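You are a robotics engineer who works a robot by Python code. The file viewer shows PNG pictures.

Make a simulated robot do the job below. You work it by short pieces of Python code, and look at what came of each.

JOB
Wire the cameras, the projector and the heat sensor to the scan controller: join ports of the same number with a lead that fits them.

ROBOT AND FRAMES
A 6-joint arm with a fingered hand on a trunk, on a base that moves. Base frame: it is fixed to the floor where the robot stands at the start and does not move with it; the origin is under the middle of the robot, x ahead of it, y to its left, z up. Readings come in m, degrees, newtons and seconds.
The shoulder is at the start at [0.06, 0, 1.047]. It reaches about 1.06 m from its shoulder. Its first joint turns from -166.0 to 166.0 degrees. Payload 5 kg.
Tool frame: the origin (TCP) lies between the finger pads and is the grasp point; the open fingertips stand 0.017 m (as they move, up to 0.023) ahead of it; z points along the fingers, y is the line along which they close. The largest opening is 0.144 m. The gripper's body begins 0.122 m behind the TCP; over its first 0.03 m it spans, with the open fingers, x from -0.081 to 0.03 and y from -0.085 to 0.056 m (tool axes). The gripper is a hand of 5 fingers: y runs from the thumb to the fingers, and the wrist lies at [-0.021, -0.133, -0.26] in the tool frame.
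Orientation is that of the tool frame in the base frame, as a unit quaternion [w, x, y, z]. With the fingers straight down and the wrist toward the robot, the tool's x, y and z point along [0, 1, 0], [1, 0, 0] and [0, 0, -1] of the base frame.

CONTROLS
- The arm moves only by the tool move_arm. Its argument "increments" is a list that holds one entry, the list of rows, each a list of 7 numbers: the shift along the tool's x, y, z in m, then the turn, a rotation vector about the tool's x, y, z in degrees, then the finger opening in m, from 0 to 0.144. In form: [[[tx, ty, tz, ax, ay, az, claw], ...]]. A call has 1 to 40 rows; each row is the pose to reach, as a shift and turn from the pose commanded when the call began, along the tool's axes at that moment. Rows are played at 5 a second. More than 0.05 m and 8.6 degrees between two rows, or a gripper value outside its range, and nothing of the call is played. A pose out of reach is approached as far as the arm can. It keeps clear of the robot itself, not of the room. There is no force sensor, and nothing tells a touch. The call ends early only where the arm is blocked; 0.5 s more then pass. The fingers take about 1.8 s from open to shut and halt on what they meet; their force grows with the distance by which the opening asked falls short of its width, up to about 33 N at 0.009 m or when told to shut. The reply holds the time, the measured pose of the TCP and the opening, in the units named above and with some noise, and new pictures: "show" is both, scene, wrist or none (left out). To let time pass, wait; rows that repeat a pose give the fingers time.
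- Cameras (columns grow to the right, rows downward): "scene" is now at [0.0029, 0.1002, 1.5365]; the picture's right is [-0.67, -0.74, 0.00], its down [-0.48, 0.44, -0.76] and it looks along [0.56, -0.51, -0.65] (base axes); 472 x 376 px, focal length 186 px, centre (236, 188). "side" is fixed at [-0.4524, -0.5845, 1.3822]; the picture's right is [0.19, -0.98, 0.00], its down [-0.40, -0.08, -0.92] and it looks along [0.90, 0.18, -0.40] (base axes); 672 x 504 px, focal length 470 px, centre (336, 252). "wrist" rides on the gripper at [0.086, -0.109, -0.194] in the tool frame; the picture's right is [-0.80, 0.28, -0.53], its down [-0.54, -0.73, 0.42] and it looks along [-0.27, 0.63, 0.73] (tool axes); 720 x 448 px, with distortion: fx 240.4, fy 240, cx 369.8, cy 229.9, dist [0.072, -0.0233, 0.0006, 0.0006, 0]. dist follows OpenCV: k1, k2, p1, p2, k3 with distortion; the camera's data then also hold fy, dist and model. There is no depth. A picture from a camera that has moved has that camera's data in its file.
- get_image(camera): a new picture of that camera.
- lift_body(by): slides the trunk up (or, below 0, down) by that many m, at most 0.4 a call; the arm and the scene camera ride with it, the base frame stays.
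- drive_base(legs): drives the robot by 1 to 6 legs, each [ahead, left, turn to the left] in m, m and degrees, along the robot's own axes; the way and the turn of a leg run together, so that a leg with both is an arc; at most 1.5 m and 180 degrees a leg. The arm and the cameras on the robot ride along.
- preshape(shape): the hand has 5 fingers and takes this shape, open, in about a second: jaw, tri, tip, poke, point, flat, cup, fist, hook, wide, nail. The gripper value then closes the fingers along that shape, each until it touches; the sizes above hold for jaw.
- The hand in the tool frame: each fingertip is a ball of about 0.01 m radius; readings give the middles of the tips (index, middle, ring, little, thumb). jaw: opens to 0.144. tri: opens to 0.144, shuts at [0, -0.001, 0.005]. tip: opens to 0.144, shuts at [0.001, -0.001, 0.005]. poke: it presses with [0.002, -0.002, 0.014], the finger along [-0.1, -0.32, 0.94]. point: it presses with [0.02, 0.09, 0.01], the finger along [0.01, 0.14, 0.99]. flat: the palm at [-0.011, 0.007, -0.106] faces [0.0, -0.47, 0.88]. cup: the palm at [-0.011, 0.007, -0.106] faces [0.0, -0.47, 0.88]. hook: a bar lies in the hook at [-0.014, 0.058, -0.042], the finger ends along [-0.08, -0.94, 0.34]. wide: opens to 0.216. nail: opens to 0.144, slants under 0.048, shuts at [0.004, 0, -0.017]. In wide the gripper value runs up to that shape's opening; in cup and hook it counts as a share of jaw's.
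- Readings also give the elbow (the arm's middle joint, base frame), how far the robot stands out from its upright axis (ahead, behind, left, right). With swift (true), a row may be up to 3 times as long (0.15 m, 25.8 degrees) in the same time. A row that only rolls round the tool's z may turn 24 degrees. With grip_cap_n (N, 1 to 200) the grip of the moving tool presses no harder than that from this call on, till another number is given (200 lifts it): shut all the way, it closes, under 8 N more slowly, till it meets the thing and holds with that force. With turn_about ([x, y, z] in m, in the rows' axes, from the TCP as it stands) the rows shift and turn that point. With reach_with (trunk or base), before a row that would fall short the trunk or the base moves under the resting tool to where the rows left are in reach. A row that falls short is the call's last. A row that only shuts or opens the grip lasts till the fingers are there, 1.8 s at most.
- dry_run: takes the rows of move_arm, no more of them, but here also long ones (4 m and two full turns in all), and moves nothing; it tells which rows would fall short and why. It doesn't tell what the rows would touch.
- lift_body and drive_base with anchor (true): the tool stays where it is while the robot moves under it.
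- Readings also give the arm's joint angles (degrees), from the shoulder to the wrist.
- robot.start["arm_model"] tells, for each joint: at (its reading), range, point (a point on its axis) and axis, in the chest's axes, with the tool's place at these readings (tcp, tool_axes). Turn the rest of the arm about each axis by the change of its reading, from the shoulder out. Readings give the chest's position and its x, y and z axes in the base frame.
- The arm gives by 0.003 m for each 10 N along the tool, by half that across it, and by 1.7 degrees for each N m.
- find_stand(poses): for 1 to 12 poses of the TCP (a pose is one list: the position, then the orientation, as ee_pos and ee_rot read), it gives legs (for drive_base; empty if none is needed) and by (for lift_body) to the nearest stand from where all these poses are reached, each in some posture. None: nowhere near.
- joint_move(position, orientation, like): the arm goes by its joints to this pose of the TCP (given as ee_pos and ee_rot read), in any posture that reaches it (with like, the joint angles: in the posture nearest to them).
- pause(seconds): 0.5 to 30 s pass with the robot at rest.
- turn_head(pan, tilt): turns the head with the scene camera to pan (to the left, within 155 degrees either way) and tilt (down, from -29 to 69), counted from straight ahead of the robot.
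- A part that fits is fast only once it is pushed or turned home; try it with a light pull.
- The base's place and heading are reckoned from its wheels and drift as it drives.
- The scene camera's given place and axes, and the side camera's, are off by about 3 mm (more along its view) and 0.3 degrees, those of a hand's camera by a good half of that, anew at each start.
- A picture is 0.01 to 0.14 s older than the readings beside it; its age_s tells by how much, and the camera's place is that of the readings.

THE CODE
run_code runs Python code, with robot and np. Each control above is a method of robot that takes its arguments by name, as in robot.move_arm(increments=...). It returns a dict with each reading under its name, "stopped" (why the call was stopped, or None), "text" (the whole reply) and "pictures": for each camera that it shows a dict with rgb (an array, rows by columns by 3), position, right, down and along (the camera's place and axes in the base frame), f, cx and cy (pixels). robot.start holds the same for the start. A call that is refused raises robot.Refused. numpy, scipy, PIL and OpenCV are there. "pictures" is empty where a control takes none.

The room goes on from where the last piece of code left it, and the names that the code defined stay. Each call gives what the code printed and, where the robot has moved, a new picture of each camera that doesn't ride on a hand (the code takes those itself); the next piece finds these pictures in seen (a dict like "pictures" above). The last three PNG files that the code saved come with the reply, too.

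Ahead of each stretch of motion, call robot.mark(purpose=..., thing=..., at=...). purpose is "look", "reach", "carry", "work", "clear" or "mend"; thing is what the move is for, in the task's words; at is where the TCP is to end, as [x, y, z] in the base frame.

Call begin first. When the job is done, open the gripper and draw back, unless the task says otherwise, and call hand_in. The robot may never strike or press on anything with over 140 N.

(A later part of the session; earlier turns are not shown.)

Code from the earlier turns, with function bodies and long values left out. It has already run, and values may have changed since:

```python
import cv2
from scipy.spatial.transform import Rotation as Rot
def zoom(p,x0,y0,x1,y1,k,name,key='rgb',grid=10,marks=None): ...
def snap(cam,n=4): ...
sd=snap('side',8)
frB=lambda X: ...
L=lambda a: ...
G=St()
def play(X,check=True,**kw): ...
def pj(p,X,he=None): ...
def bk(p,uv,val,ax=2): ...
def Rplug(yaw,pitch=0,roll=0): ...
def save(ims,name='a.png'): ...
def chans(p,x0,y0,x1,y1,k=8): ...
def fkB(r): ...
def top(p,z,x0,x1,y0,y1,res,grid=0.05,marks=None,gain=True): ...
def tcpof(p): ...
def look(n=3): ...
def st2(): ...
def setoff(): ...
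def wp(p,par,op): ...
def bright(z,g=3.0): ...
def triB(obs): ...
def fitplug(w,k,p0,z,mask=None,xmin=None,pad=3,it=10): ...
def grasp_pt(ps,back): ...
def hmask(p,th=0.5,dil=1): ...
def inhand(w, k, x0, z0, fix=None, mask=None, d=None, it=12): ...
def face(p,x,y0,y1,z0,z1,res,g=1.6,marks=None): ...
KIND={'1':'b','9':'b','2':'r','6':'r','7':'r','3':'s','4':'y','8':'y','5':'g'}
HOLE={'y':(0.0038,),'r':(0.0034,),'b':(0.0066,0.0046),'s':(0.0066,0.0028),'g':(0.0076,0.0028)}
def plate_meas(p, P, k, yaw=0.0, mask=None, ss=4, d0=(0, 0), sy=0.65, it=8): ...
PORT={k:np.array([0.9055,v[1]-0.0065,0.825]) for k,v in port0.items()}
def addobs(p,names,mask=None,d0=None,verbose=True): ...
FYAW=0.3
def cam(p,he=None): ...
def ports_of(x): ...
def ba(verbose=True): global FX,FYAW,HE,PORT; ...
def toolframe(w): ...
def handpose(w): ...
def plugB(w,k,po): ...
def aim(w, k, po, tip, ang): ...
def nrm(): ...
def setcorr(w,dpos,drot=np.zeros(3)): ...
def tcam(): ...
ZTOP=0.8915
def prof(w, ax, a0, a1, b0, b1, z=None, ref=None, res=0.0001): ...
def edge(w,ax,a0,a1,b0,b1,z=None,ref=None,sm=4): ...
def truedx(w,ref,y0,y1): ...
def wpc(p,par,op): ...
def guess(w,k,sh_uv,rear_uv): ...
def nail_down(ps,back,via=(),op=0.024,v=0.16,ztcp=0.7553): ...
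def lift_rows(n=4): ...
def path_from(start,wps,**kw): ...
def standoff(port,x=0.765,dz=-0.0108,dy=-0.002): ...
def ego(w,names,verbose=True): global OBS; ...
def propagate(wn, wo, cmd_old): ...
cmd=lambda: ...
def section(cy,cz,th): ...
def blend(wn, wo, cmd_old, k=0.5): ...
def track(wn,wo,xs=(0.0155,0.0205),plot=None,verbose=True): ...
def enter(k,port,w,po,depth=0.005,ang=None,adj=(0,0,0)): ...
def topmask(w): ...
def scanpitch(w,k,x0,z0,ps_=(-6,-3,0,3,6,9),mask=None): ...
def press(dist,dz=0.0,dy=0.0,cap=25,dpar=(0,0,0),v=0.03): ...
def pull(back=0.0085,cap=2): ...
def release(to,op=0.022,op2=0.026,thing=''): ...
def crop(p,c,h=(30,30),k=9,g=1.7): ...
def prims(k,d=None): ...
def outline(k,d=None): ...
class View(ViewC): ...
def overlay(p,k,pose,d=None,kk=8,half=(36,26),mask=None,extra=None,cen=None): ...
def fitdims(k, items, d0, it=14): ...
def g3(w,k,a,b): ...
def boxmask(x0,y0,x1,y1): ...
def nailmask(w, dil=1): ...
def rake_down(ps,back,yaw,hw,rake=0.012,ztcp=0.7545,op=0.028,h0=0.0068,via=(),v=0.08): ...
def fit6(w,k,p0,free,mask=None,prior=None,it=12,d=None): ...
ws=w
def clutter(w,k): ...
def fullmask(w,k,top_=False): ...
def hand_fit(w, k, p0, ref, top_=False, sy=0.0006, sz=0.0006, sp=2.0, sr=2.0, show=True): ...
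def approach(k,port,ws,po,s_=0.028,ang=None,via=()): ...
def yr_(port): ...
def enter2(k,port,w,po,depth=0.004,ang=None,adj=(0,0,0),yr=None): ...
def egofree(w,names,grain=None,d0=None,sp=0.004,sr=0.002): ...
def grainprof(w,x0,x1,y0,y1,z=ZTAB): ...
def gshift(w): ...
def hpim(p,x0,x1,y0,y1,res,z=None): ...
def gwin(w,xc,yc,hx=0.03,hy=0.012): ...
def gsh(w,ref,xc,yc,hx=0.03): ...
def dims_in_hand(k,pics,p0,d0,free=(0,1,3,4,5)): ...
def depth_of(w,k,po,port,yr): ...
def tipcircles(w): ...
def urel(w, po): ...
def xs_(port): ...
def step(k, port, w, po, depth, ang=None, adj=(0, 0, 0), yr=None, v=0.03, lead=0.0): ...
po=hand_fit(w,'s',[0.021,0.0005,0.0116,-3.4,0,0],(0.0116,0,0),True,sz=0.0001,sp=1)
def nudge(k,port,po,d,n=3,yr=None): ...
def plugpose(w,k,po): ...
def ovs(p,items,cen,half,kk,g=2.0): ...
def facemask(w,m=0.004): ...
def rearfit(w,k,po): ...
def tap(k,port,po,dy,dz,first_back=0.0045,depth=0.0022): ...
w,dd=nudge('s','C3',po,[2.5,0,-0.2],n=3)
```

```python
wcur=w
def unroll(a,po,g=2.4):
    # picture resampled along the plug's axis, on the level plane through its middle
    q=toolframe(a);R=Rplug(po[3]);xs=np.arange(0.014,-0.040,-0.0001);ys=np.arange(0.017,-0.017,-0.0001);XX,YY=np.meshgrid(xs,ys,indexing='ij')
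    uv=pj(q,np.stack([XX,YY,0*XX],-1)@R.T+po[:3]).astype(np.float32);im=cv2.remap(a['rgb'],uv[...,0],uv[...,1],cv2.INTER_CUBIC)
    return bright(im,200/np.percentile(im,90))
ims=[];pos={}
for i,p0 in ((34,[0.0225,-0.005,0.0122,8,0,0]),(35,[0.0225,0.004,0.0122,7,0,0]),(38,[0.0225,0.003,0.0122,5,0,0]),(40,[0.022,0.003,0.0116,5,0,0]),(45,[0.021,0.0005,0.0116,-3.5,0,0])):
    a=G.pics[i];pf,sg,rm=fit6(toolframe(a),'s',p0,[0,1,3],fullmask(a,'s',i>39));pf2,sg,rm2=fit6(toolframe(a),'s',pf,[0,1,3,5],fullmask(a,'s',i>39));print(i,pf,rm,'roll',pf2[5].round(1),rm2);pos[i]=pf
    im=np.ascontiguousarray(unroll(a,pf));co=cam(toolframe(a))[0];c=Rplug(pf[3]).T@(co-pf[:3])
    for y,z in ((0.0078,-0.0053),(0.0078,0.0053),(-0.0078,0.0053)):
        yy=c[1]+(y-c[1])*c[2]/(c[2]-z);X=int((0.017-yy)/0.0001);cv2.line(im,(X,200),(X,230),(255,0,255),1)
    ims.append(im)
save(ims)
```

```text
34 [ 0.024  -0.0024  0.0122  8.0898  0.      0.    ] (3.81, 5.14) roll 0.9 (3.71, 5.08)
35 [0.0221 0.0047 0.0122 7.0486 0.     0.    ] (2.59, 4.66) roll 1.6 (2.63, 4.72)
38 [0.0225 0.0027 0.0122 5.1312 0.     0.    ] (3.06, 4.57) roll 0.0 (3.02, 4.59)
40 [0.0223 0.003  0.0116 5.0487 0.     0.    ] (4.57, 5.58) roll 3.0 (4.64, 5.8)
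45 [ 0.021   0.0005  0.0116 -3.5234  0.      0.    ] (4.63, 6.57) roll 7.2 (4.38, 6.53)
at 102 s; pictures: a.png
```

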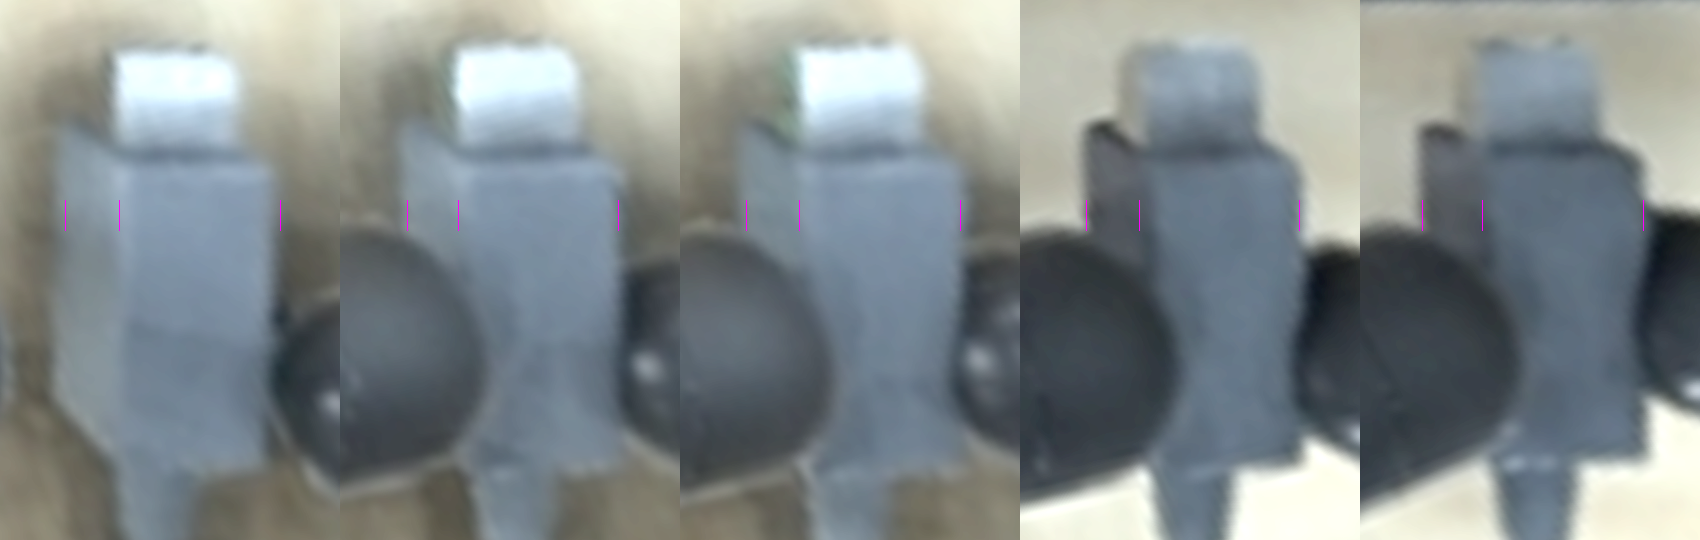

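```python
def retap(k,port,po,dy,dz,back=8.0,over=0.0):
    # unload, shift, and come in again to the same commanded depth (+over)
    w0_=G.w;c0=G.cp.copy();Rf=Rplug(FYAW);D=lambda x,y,z:np.r_[c0+Rf@np.array([x,y,z])/1000,G.cpar,G.copen]
    play([D(-back*0.6,0,0),D(-back,dy*0.7,dz*0.7),D(-back,dy,dz),D(-back*0.7,dy,dz),D(-back*0.4,dy,dz),D(-back*0.15+over*0.5,dy,dz),D(over,dy,dz)])
    wn=look(3);wn['corr']=w0_['corr'].copy();track(wn,ws,xs=xs_(port),verbose=False)
    t,a=plugB(wn,k,po);dd=depth_of(wn,k,po,port,yr_(port))[0];pf=rearfit(wn,k,po);ch=(pf-po)[[0,1,3]]*[1000,1000,1]
    print((dy,dz),'>> tip off',((t-PORT[port])[1:]*1000).round(2),'hand depth',dd,'plug change',ch.round(2),'tip depth',round(dd+ch[0],2),'dev',((G.mp-G.cp)*1000).round(1))
    return wn,dd+ch[0]
robot.mark(purpose='mend',thing='grey plug into controller port 3',at=L(frB(PORT['C3']-[0.021,0.0,0.0116])))
w,dd=retap('s','C3',po,0.0,-1.4,back=9,over=-0.5)
save([overlay(toolframe(w),'s',po,cen=(368,275),half=(36,28))])
```

```text
(0.0, -1.4) >> tip off [-1.12 -0.62] hand depth 1.33 plug change [-1.58 -0.06  0.9 ] tip depth -0.25 dev [-2.1  0.4  0.2]
at 103 s; pictures: scene, side, a.png
```

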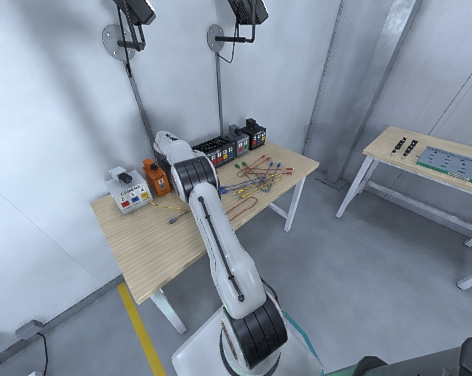

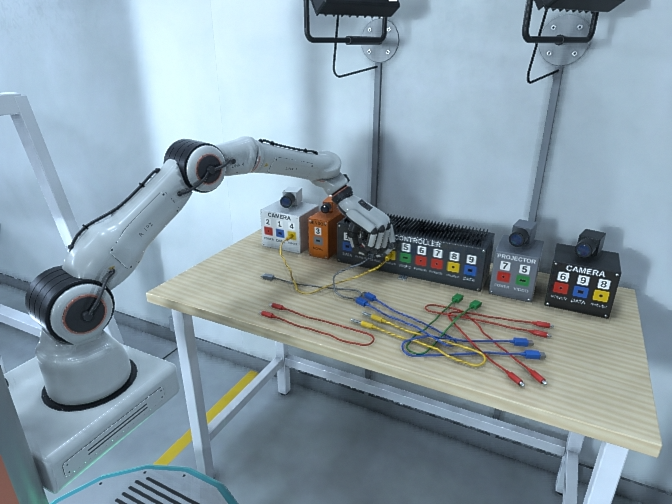

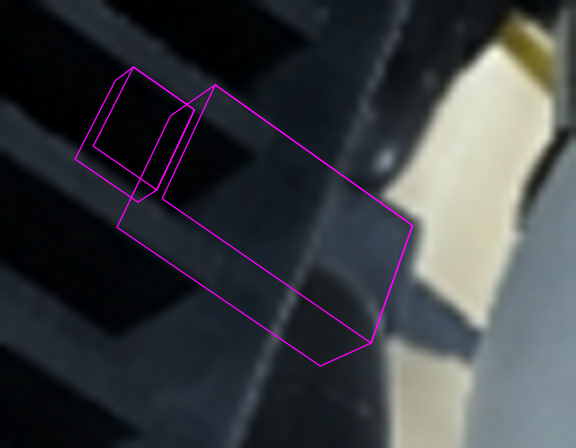

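```python
def meas(k,port,po,prev):
    wn=look(3);wn['corr']=prev['corr'].copy();track(wn,ws,xs=xs_(port),verbose=False);pf=rearfit(wn,k,po)
    t,a=plugB(wn,k,pf);dd=depth_of(wn,k,pf,port,yr_(port))[0];off=(t-PORT[port])[1:]*1000
    print('>> tip off',off.round(2),'tip depth',dd,'plug change',((pf-po)[[0,1,3]]*[1000,1000,1]).round(2),'ang',a.round(1),'dev',((G.mp-G.cp)*1000).round(1))
    return wn,off,dd,pf
def rel(pts,**kw):
    c0=G.cp.copy();Rf=Rplug(FYAW);return play([np.r_[c0+Rf@np.array(p_,float)/1000,G.cpar,G.copen] for p_ in pts],**kw)
rel([(-5,0,0),(-10,0.5,0.5),(-13,1.5,1.0),(-13,1.5,1.0),(-11,1.5,1.0),(-8.5,1.5,1.0)])
w,off,dd,pf=meas('s','C3',po,w)
save([overlay(toolframe(w),'s',pf,cen=(368,275),half=(36,28))])
```

```text
>> tip off [-0.63 -0.62] tip depth -5.71 plug change [-0.8  -0.91 -0.03] ang [ 0.4 -0.1 -0. ] dev [0.3 0.9 0.5]
at 105 s; pictures: scene, side, a.png
```

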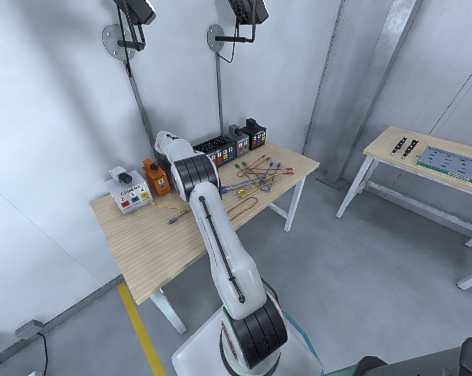

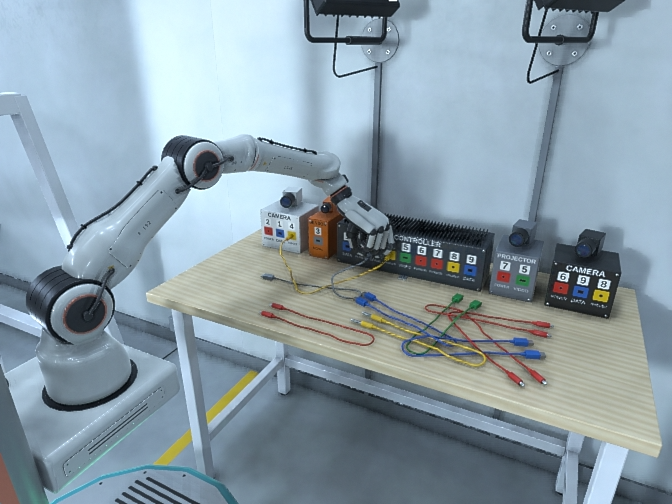

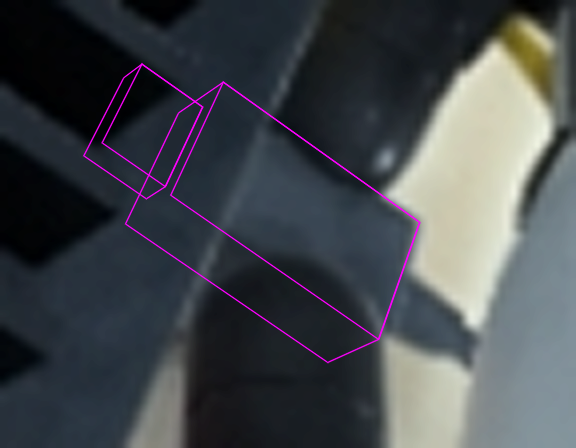

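```python
sdx=snap('side',16);sdx['corr']=sd['corr']
pB=plugpose(w,'s',pf);pB[0]=PORT['C3'][0]-0.0092-0.0057-0.001;print(pB)
save(ovs(sdx,[('s',pB)],(371,256),(15,11),28,2.4))
print((sdx['rgb'][249:262,362:376].astype(int).sum(2)//3))
print((sdx['rgb'][249:262,362:376,2].astype(int)-sdx['rgb'][249:262,362:376,0]))
o=outline('s')[0];print(pj(sdx,o@Rplug(*pB[3:]).T+pB[:3]))
```

```text
[ 0.8917 -0.2168  0.8207  0.3746 -0.0676 -0.0259]
[[ 36  47  52  48  46  52  44  35  37  41  49  51  50  82]
 [ 40  44  49  53  53  53  47  46  46  52  32  34  37  39]
 [ 44  39  41  51  54  54  57  34  34  34  27  32  41  43]
 [ 57  48  43  39  32  32  35  52  34  36  36  37  43  47]
 [ 42  39  43  36  27  49  51  64  45  39  41  41  43  52]
 [ 84  46  38  33  40  81  68  63  63  53  46  42  41  43]
 [106  60  37  31  37  65  70  63  62  59  36  28  31  45]
 [ 52  46  47  43  45  61  59  48  49  55  37  28  47 109]
 [ 70  45  53  59  52  47  42  38  53  55  30  43  41  98]
 [ 78  52  58  83  80  82  51  46  56  53  45  70  34  38]
 [ 42  34  50  95  82  60  36  42  61  57  74  61  53  59]
 [ 35  46  64  64  60  37  35  39  55  59  73  49  67  72]
 [ 66  96  75  47  36  35  37  35  34  34  39  35  40  46]]
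[[ 9  9 10  9  9  8  8  7  5  4  5  7 11 12]
 [ 9 10  9  9  9  8  7  5  5  4  4  6  8  9]
 [ 9  9 10  9  9  9  9  8  7  5  5  6  7  7]
 [11 10  9  9  9 10 12 12 10  8  6  6  7  6]
 [11  9  9  9 10 14 16 16 14 11  8  8  8  7]
 [11 10  8  9 11 16 19 19 16 13 10  9  8  8]
 [12  9  7  8 11 17 19 19 16 13 10  9  8 10]
 [10  8  8  9 13 17 19 18 16 14  9  8  9 11]
 [10  9 10 12 16 18 18 17 15 12  9  7  8 10]
 [10 10 13 17 20 19 17 14 13 11 10  8  8 10]
 [10 12 16 20 20 18 14 12 11 11 10  9  9 10]
 [12 13 15 17 16 13 10  9  9 10 10 10  9 10]
 [15 12 11 11 10 10 10  8  9  9  8  8  8  8]]
[[371.8564 259.5233]
 [371.9726 256.1934]
 [366.6086 258.4604]
 [366.7079 255.1436]
 [375.7493 255.7226]
 [375.8755 252.44  ]
 [370.575  254.6968]
 [370.6847 251.4269]]
at 105 s; pictures: a.png
```

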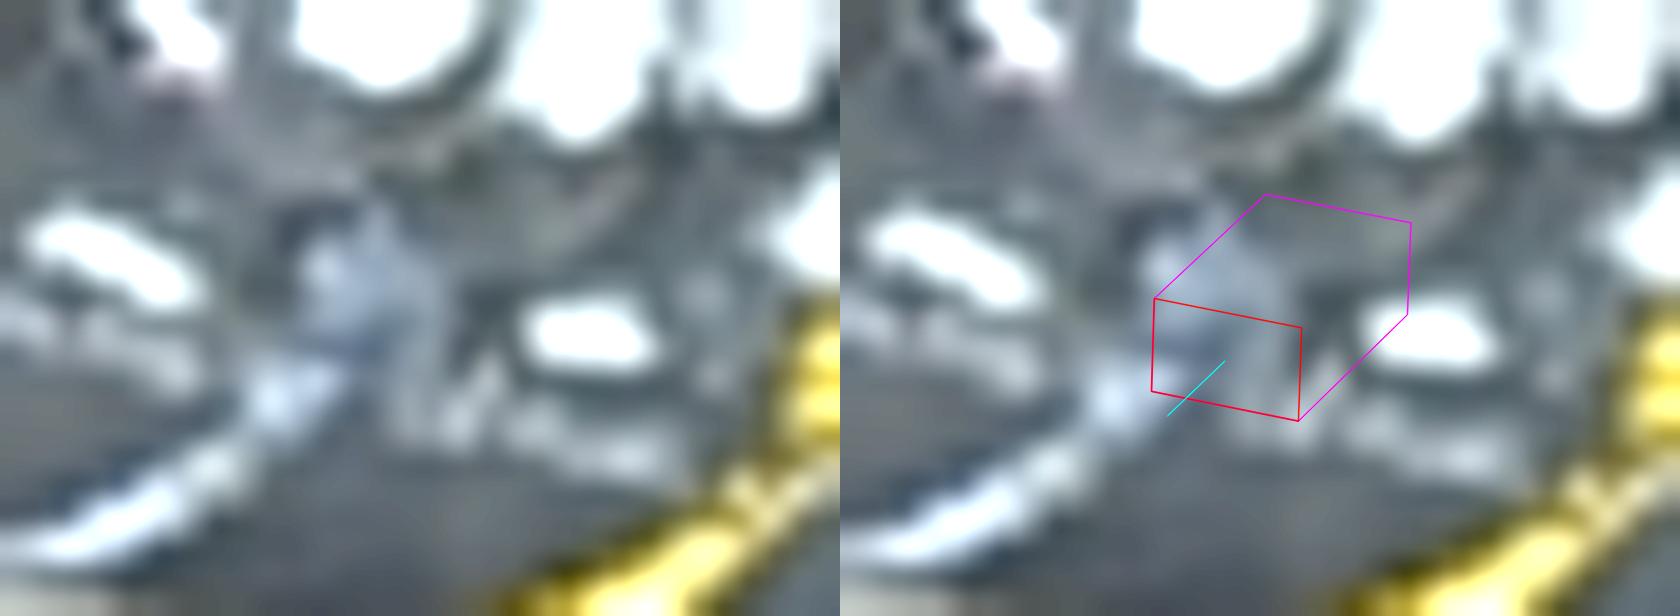

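```python
rel([(-5,0,-0.5),(-11,0,-1.5),(-15,0,-2)])
wn=look(6);wn['corr']=w['corr'].copy();track(wn,ws);w=wn
po=hand_fit(w,'s',[0.0205,0.001,0.013,-4,0,0],(0.013,0,0),True,sz=0.0001,sp=5);print(urel(w,po),plugB(w,'s',po),depth_of(w,'s',po,'C3',yr_('C3')));o1=G.ov
sdx=snap('side',16);sdx['corr']=sd['corr']
pB=plugpose(w,'s',po);pB[0]+=depth_of(w,'s',po,'C3',yr_('C3'))[1]/1000-0.0015;print(pB)
save([o1]+ovs(sdx,[('s',pB)],pj(sdx,pB[:3]-[0.025,0,0]),(11,8),28,2.4))
```

```text
track n 26 dy,dz mm [0.27 1.04] roll -0.049 last [-0.   -0.01 -0.01] tip sig mm [0.25 0.17] rms deg 0.048 angles [19. 65.]
in hand [20.35  2.06 12.93] [-0.37 -0.23  0.66] pinch [ 2.17 12.99] tip [29.16  2.   12.89] sg [0.3 0.4 0.6] (4.77, 7.13)
(np.float64(0.010249751940953039), array([[ 0.0027, -0.0159,  0.0163],
       [ 0.0029,  0.017 ,  0.0178]])) (array([ 0.8881, -0.2144,  0.8184]), array([ 3.6524, -0.2948, -0.4421])) (-19.85, -0.35)
[ 0.8774 -0.215   0.8184  3.6524 -0.2948 -0.4421]
at 106 s; pictures: scene, side, a.png
```

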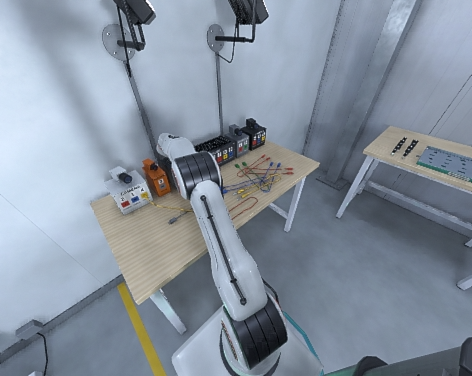

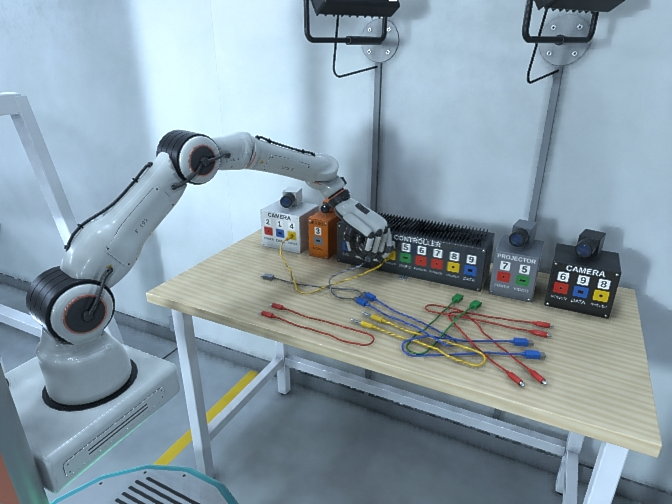

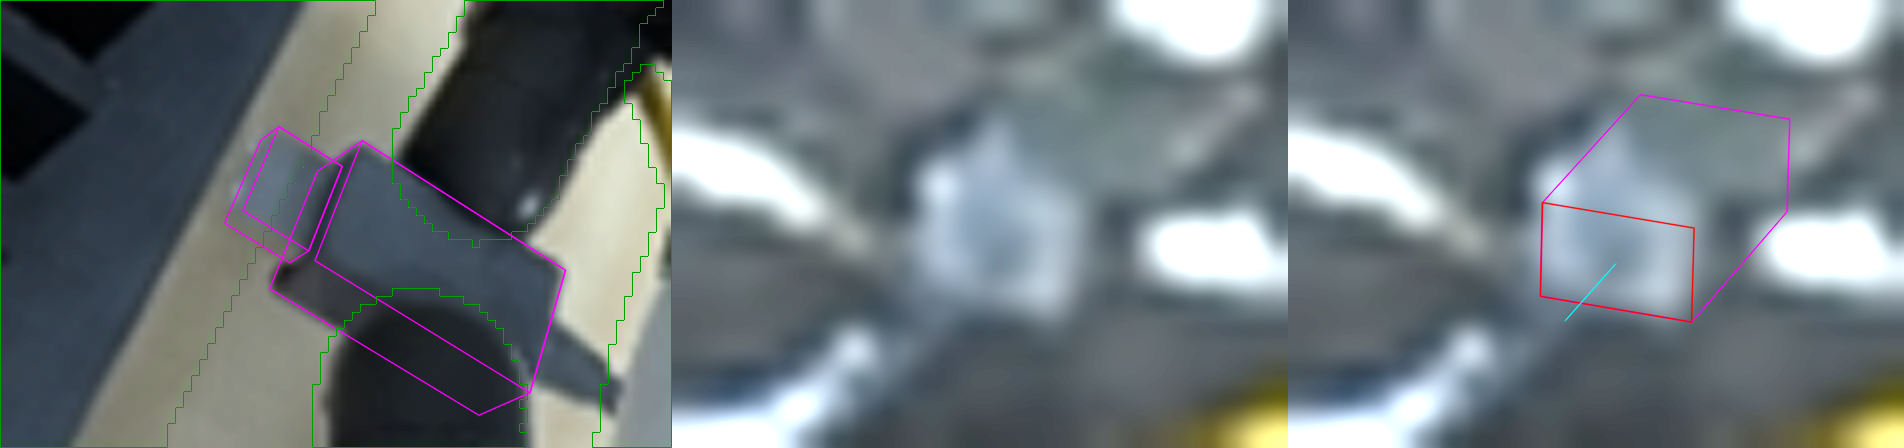

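```python
po=hand_fit(w,'s',po,(0.0132,0,0),True,sz=0.0001,sp=2)
robot.mark(purpose='work',thing='grey plug into controller port 3',at=L(frB(PORT['C3']-[0.021,0.0,0.013])))
wp_=w;w=step('s','C3',w,po,-0.003,lead=0.008)
sdx=snap('side',16);sdx['corr']=sd['corr']
pB=plugpose(w,'s',po);pB[0]+=depth_of(w,'s',po,'C3',yr_('C3'))[1]/1000-0.0015
save([overlay(toolframe(w),'s',po,cen=(368,275),half=(36,28))]+ovs(sdx,[('s',pB)],pj(sdx,pB[:3]-[0.025,0,0]),(11,8),28,2.4))
```

```text
in hand [20.49  2.31 13.21] [0.11 0.09 0.51] pinch [ 2.28 13.19] tip [29.3   2.33 13.23] sg [0.3 0.3 0.6] (4.81, 6.9)
step [16.5 -0.   2.6] [-3.77 -0.01  0.59]
t 107.5 tcp [ 0.8744 -0.2178  0.8099] [-0.19 -0.1  -0.64] dev mm [ 1.8 -0.3  0.4] [-0.16 -0.06 -0.22] open 0.0098 tips [  4.4  14.1 -14.8   4.4 -17.2 -18.4]
cmd-vs-read mm [ 0.29 -0.67 -1.47] [ 0.12 -0.01  0.45]
track n 26 dy,dz mm [1.08 0.08] roll 0.018 last [0.02 0.04 0.12] tip sig mm [0.25 0.18] rms deg 0.039 angles [19. 65.]
>> tip off mm [0.72 1.28] [ 0.15 -0.04 -0.14] depth -2.66 wanted -3.0
at 107 s; pictures: scene, side, a.png
```

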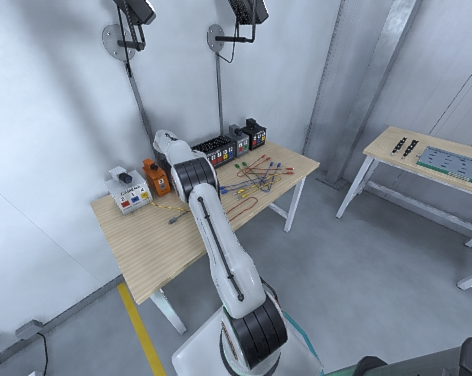

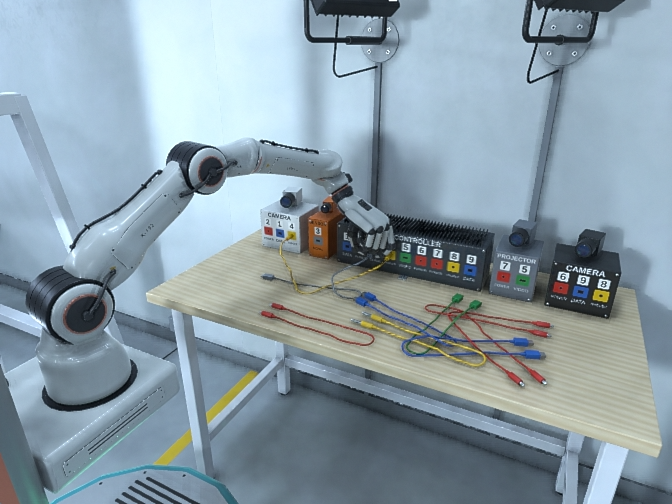

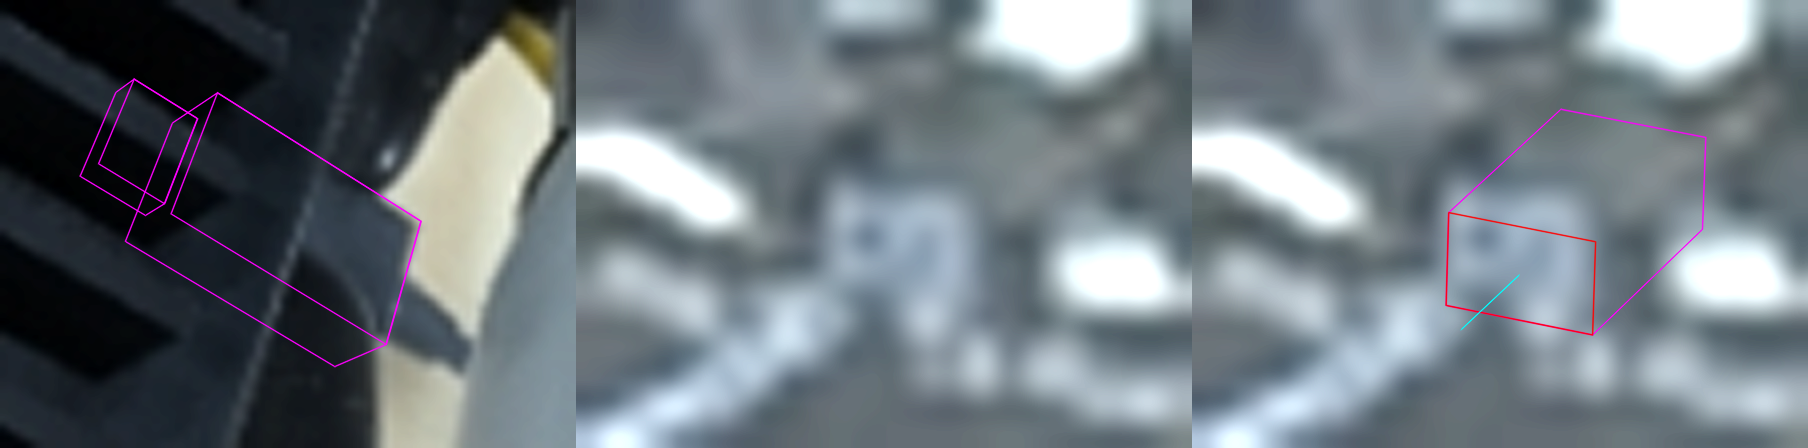

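```python
def topmask(w,m=0.0005):
    U,V=np.meshgrid(np.arange(720),np.arange(448));P=bk(w,np.stack([U,V],-1),ZTOP);y0=cam(w)[0][1]
    e=edge(w,0,0.893,0.925,y0-0.05,y0-0.01)
    return (P[...,0]>e-np.tan(np.radians(FYAW))*P[...,1]-m)
def rearfit(w,k,po,extra=None):
    q=toolframe(w);mk=nailmask(w,0 if False else 1)|clutter(w,k)|topmask(w)
    if extra is not None: mk|=extra
    best=None
    for dy in (-4,0,4):
        p0=po.copy();p0[3]+=dy;p0[1]+=0.02*np.radians(dy);pf,sg,rm=fit6(q,k,p0,[0,1,3],mk,it=14)
        v=View(q,k,po,mk,pad=3);v.reweight(k,pf);v.wl[:]=1;v.wt[:]=1;c=np.sum(np.log1p((v.res(k,pf)/3)**2))
        print('   ',((pf-po)[[0,1,3]]*[1000,1000,1]).round(2),round(c,1),end='')
        if best is None or c<best[0]: best=(c,pf)
    print();return best[1]
ex=topmask(w)
rearfit(wp_,'s',po,ex)
p45=hand_fit(G.pics[45],'s',po+[0,-0.001,0,-3.5,0,0],(0.0132,0,0),True,sz=0.0001,sp=2);rearfit(G.pics[45],'s',p45,ex)
pf=rearfit(w,'s',po);print(plugB(w,'s',pf),PORT['C3'])
save([overlay(toolframe(a),'s',p_,cen=(372,277),half=(24,22),kk=12) for a,p_ in ((wp_,po),(G.pics[45],p45),(w,pf))])
```

```text
[ 0.23 -0.53 -1.1 ] 419.6    [0.28 0.49 0.97] 412.9    [0.28 0.93 2.34] 428.2
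in hand [21.75  1.34 13.13] [-3.54 -0.17  1.39] pinch [ 2.44 13.19] tip [30.55  0.8  13.11] sg [0.3 0.4 0.7] (4.5, 6.95)
    [ 0.34  0.04 -0.57] 281.4    [ 0.37  0.13 -0.24] 273.1    [0.26 1.41 2.82] 290.3
    [ 0.95 -1.22 -3.54] 356.8    [ 0.87 -0.53 -2.15] 347.5    [ 0.92 -0.19 -1.31] 366.5
(array([ 0.9059, -0.2163,  0.8226]), array([-1.9958, -0.0137, -0.1425])) [ 0.9076 -0.2161  0.8213]
at 107 s; pictures: a.png
```

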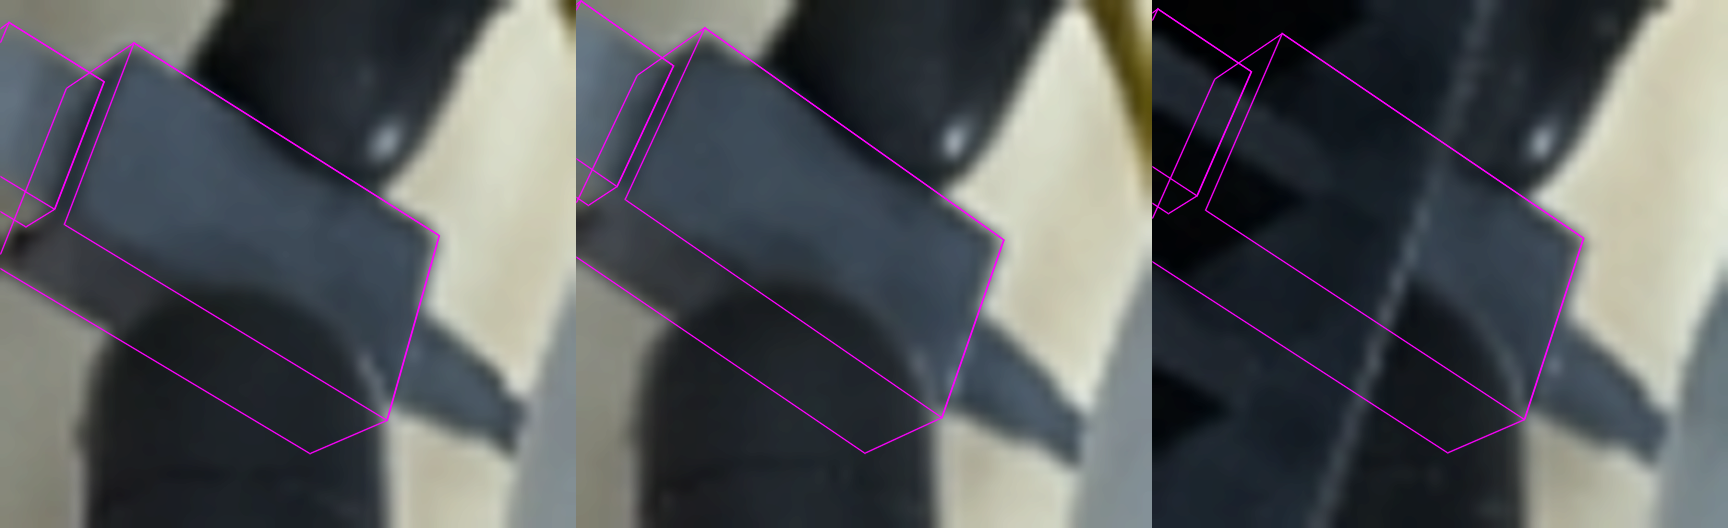

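```python
wa=snap('wrist',4);sa=snap('side',4);ca=snap('scene',4)
save([bright(zoom(wa,200,80,560,400,3,None,grid=0),1.8)],'a.png')
save([bright(zoom(sa,0,0,672,504,2,None,grid=0),1.3)],'b.png')
save([bright(zoom(ca,0,0,472,376,2,None,grid=0),1.3)],'c.png')
print({k:v.round(4) for k,v in PORT.items()})
```

```text
{'L2': array([0.9051, 0.1615, 0.8213]), 'L1': array([0.9054, 0.1165, 0.8213]), 'L4': array([0.9057, 0.0714, 0.8213]), 'S3': array([ 0.9063, -0.0234,  0.8213]), 'C1': array([ 0.907 , -0.1243,  0.8213]), 'C2': array([ 0.9073, -0.1702,  0.8213]), 'C3': array([ 0.9076, -0.2161,  0.8213]), 'C4': array([ 0.9079, -0.2621,  0.8213]), 'C5': array([ 0.9082, -0.308 ,  0.8213]), 'C6': array([ 0.9085, -0.3539,  0.8213]), 'C7': array([ 0.9088, -0.3999,  0.8213]), 'C8': array([ 0.9091, -0.4458,  0.8213]), 'C9': array([ 0.9094, -0.4917,  0.8213]), 'P7': array([ 0.9099, -0.5786,  0.8213]), 'P5': array([ 0.9102, -0.6262,  0.8213]), 'R6': array([ 0.9105, -0.717 ,  0.8213]), 'R9': array([ 0.9108, -0.7618,  0.8213]), 'R8': array([ 0.9111, -0.8067,  0.8213])}
at 107 s; pictures: a.png, b.png, c.png
```

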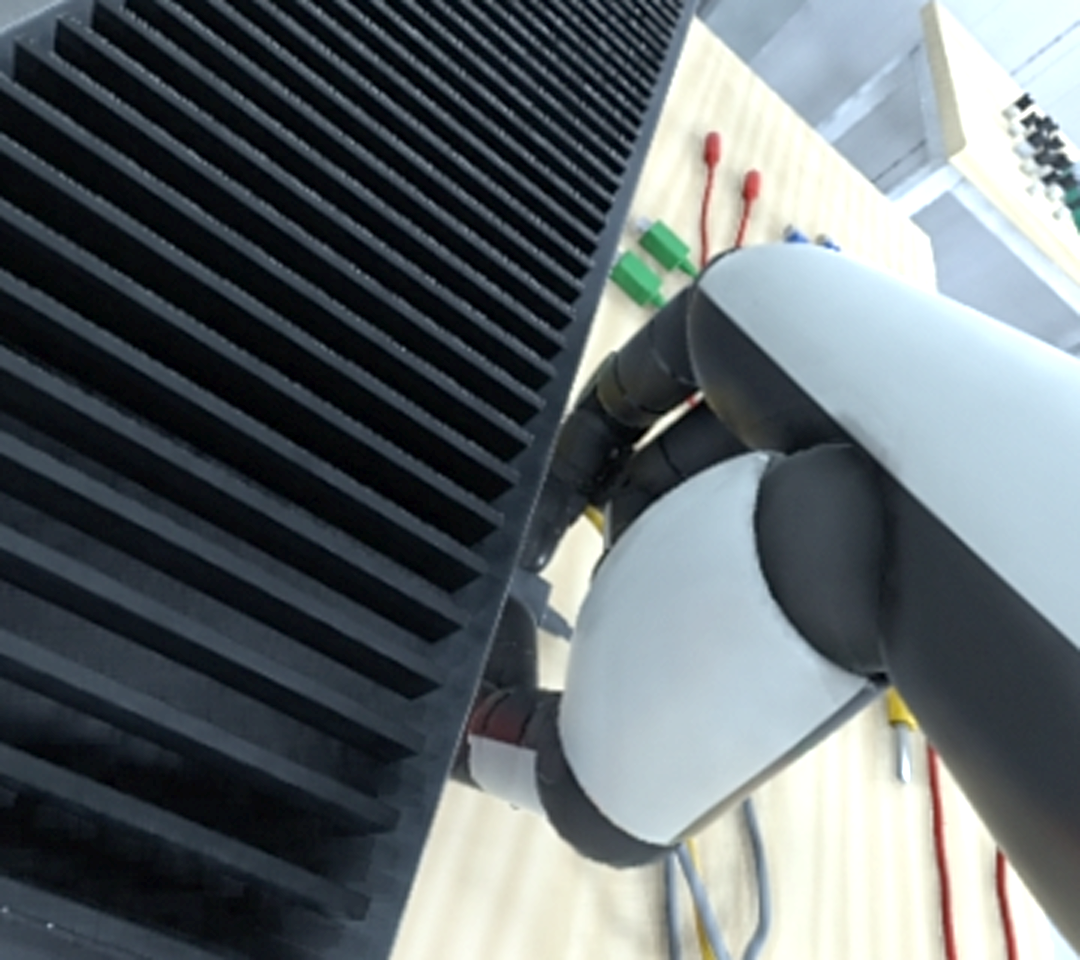

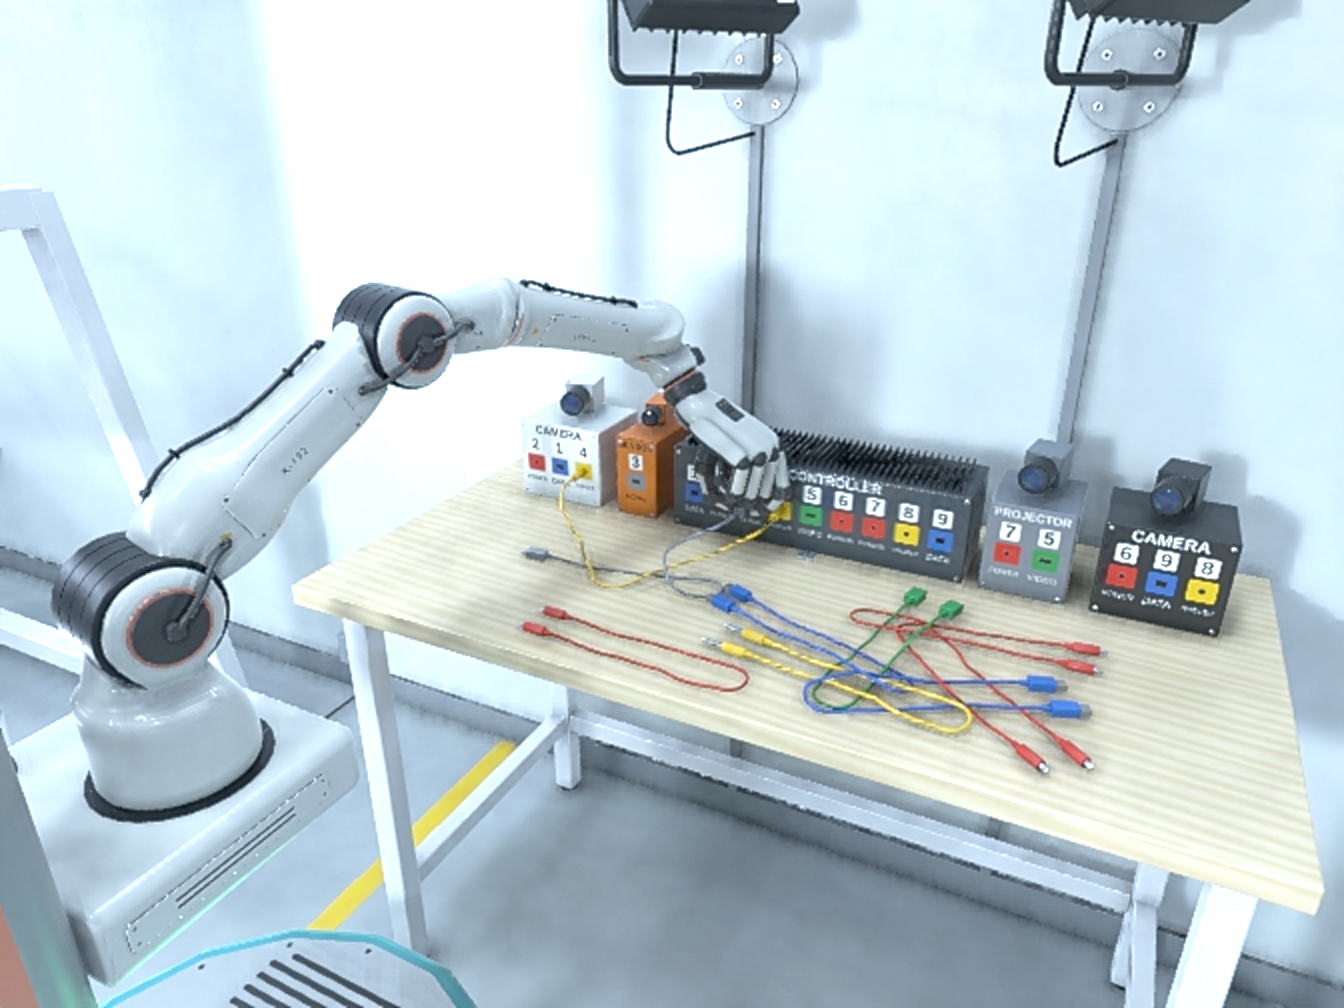

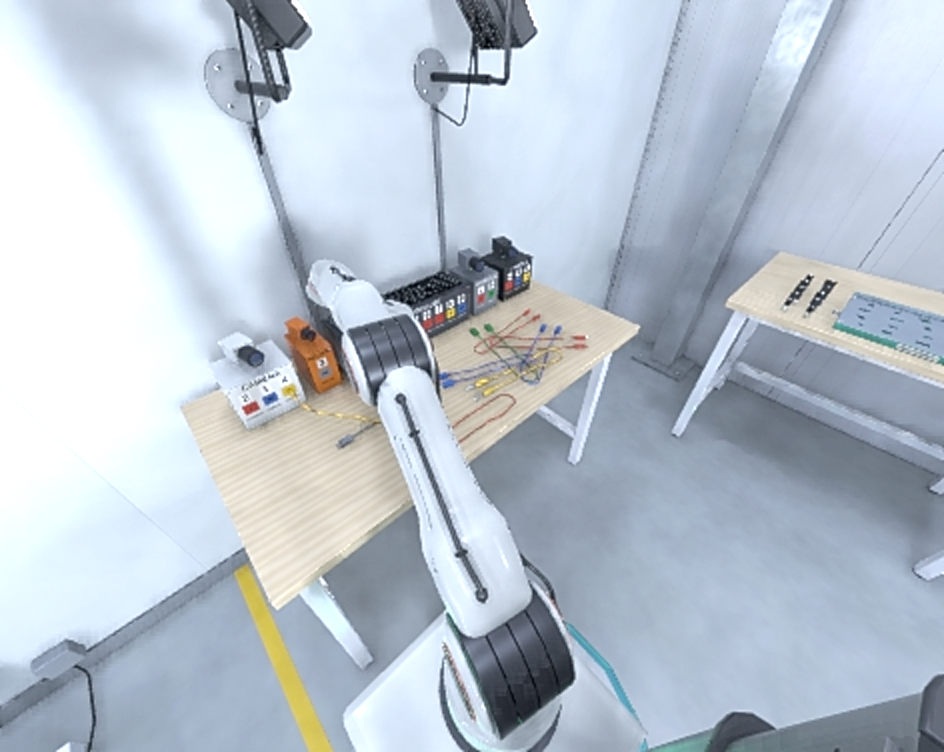

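```python
print(po,pf)
for l in G.log[-14:]: print(round(l[0],1),(l[1]*1000).round(1),l[2].round(2),(l[3]*1000).round(1))
for p_ in (po,pf):
    t,a=plugB(w,'s',p_);print(((t-PORT['C3'])*1000).round(2),a.round(2),depth_of(w,'s',p_,'C3',yr_('C3')))
save([crop(ws,pj(ws,PORT['C3']),(40,40),10,2.5)],'a.png')
print(HOLE,KIND)
```

```text
[0.0205 0.0023 0.0132 0.1125 0.0865 0.5142] [ 0.0214  0.0018  0.0132 -2.0349  0.0865  0.5142]
93.4 [ 872.3 -217.7  811.2] [ 3.91 -0.01 -0.96] [ 873.3 -219.2  809.8]
94.8 [ 878.3 -216.9  810.5] [ 4.06 -0.15 -0.94] [ 877.4 -217.4  808.1]
95.5 [ 877.7 -216.8  811.5] [ 4.06 -0.15 -0.94] [ 877.2 -217.4  808.3]
96.2 [ 877.7 -216.4  812.4] [ 4.06 -0.15 -0.94] [ 878.1 -217.3  809.1]
97.3 [ 877.6 -216.   813.3] [ 4.06 -0.15 -0.94] [ 878.3 -217.   809.6]
98.2 [ 873.1 -216.1  813.3] [ 4.06 -0.15 -0.94] [ 874.  -216.1  811.6]
99.2 [ 873.2 -218.5  810.4] [ 3.74 -0.03 -1.  ] [ 874.5 -217.8  809.8]
99.7 [ 873.2 -218.9  809.5] [ 3.74 -0.03 -1.  ] [ 874.3 -217.9  809.5]
100.7 [ 877.7 -218.8  809.5] [ 3.74 -0.03 -1.  ] [ 877.9 -219.5  809.2]
101.6 [ 880.2 -218.8  809.3] [ 3.74 -0.03 -1.  ] [ 878.8 -219.9  810.9]
103.1 [ 879.7 -218.8  807.9] [ 3.74 -0.03 -1.  ] [ 878.6 -219.5  810.4]
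104.6 [ 871.2 -217.4  808.9] [ 3.74 -0.03 -1.  ] [ 870.8 -218.3  810.5]
105.7 [ 856.2 -217.5  806.9] [ 3.74 -0.03 -1.  ] [ 858.  -219.2  804.4]
107.5 [ 872.7 -217.5  809.5] [-0.03 -0.04 -0.42] [ 874.1 -218.5  808.3]
[-2.53  0.72  1.28] [ 0.15 -0.04 -0.14] (-2.66, -0.12)
[-1.67 -0.14  1.29] [-2.   -0.01 -0.14] (-1.8, -0.12)
{'y': (0.0038,), 'r': (0.0034,), 'b': (0.0066, 0.0046), 's': (0.0066, 0.0028), 'g': (0.0076, 0.0028)} {'1': 'b', '9': 'b', '2': 'r', '6': 'r', '7': 'r', '3': 's', '4': 'y', '8': 'y', '5': 'g'}
at 107 s; pictures: a.png
```

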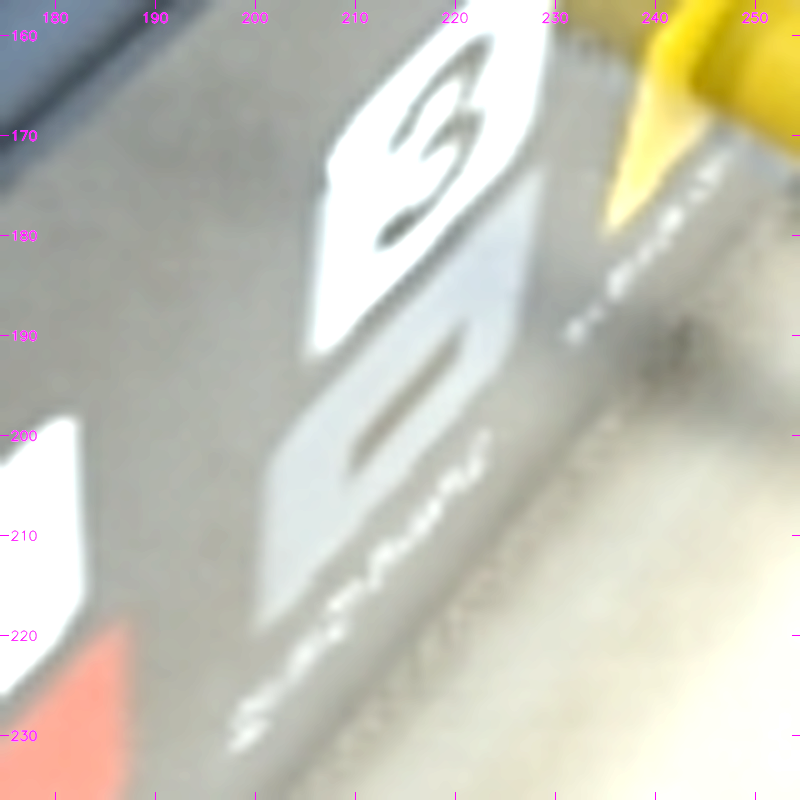

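```python
robot.mark(purpose='carry',thing='grey lead, plug for controller port 3',at=L(frB(G.cp+[0.012,0,-0.002])))
rel([(0.2,-0.1,-1.1),(0.4,-0.2,-2.0)])
w2,off,dd,pf2=meas('s','C3',po,w)
t,a=plugB(w2,'s',po);print('with po',((t-PORT['C3'])*1000).round(2))
```

```text
[ 0.95 -1.49 -3.91] 417.1    [ 0.84 -0.6  -2.12] 410.1    [ 0.89 -0.03 -0.75] 419.7
>> tip off [-0.15  1.01] tip depth -1.33 plug change [ 0.84 -0.6  -2.12] ang [-1.9  0.2 -0.3] dev [1.7 0.8 0.6]
with po [-2.23  0.76  0.99]
at 108 s; pictures: scene, side
```

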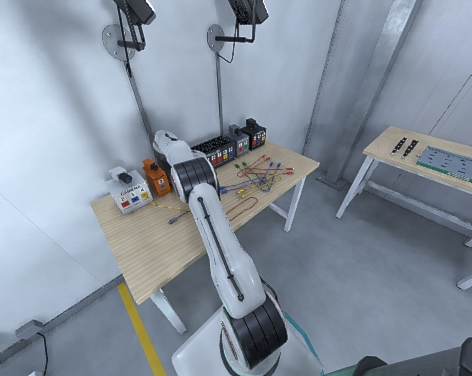

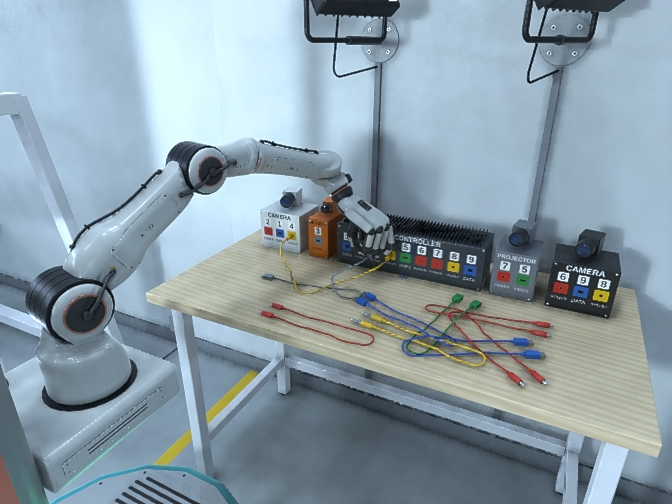

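```python
rel([(0.1,-0.1,-0.6),(0.2,-0.2,-1.1)])
w3_,off,dd,pf2=meas('s','C3',po,w2)
t,a=plugB(w3_,'s',po);print('with po',((t-PORT['C3'])*1000).round(2))
```

```text
[ 0.72 -0.78 -2.86] 313.7    [ 0.77 -0.38 -1.92] 309.9    [ 0.76  0.38 -0.16] 323.3
>> tip off [0.22 0.89] tip depth -1.47 plug change [ 0.77 -0.38 -1.92] ang [-1.7  0.2 -0.3] dev [1.6 0.9 1.4]
with po [-2.2   0.89  0.87]
at 109 s; pictures: scene, side
```

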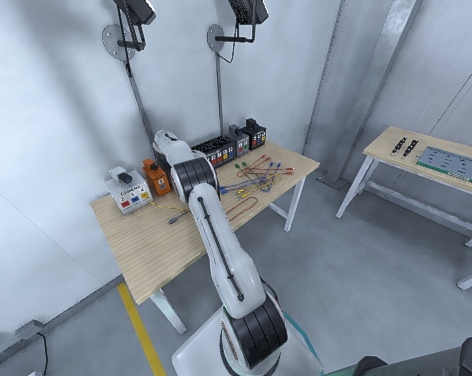

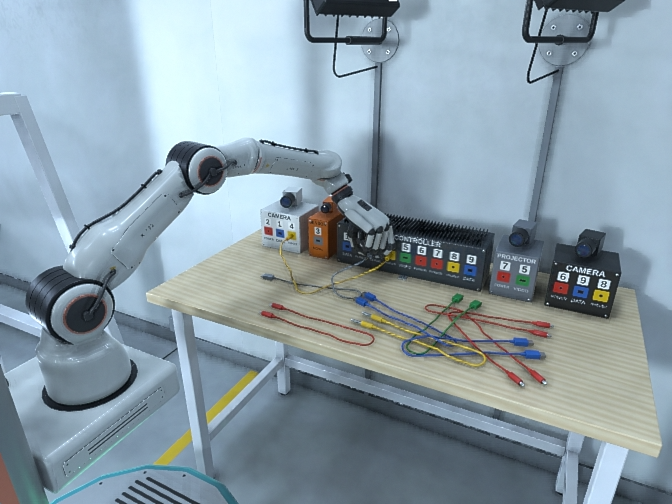

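```python
for p_ in (w,w2,w3_): print((p_['tips']*1000).round(1).tolist(), (handpose(p_)[0]*1000).round(2), Rot.from_matrix(handpose(p_)[1]).as_euler('ZYX',degrees=True).round(2))
print(np.array(G.r['fingertips']).round(4))
sb=snap('side',8);sb['corr']=sd['corr']
yp=np.r_[PORT['C4'],FYAW,0,0]
save(ovs(sb,[('y',yp),('s',plugpose(w3_,'s',pf2))],pj(sb,PORT['C3']+[-0.03,-0.01,0.005]),(32,26),10,2.2),'a.png')
save([overlay(w3_,'y',yp,kk=8,half=(50,50),cen=(385,245)),overlay(w,'y',yp,kk=8,half=(50,50),cen=(385,245))],'b.png')
```

```text
[[4.4, 14.1, -14.8], [4.4, -17.2, -18.4]] [ 875.73 -217.92  809.45] [ 0.04  0.12 -0.65]
[[5.4, 14.1, -15.5], [4.4, -17.2, -18.4]] [ 876.09 -217.94  809.04] [ 0.09 -0.13 -0.8 ]
[[4.8, 12.8, -15.7], [4.4, -17.2, -18.4]] [ 876.11 -217.84  808.93] [ 0.12 -0.12 -0.82]
[[ 0.0048  0.0128 -0.0157]
 [-0.0118 -0.0028 -0.0836]
 [-0.0352 -0.006  -0.0926]
 [-0.053  -0.0069 -0.1009]
 [ 0.0044 -0.0172 -0.0184]]
at 109 s; pictures: a.png, b.png
```

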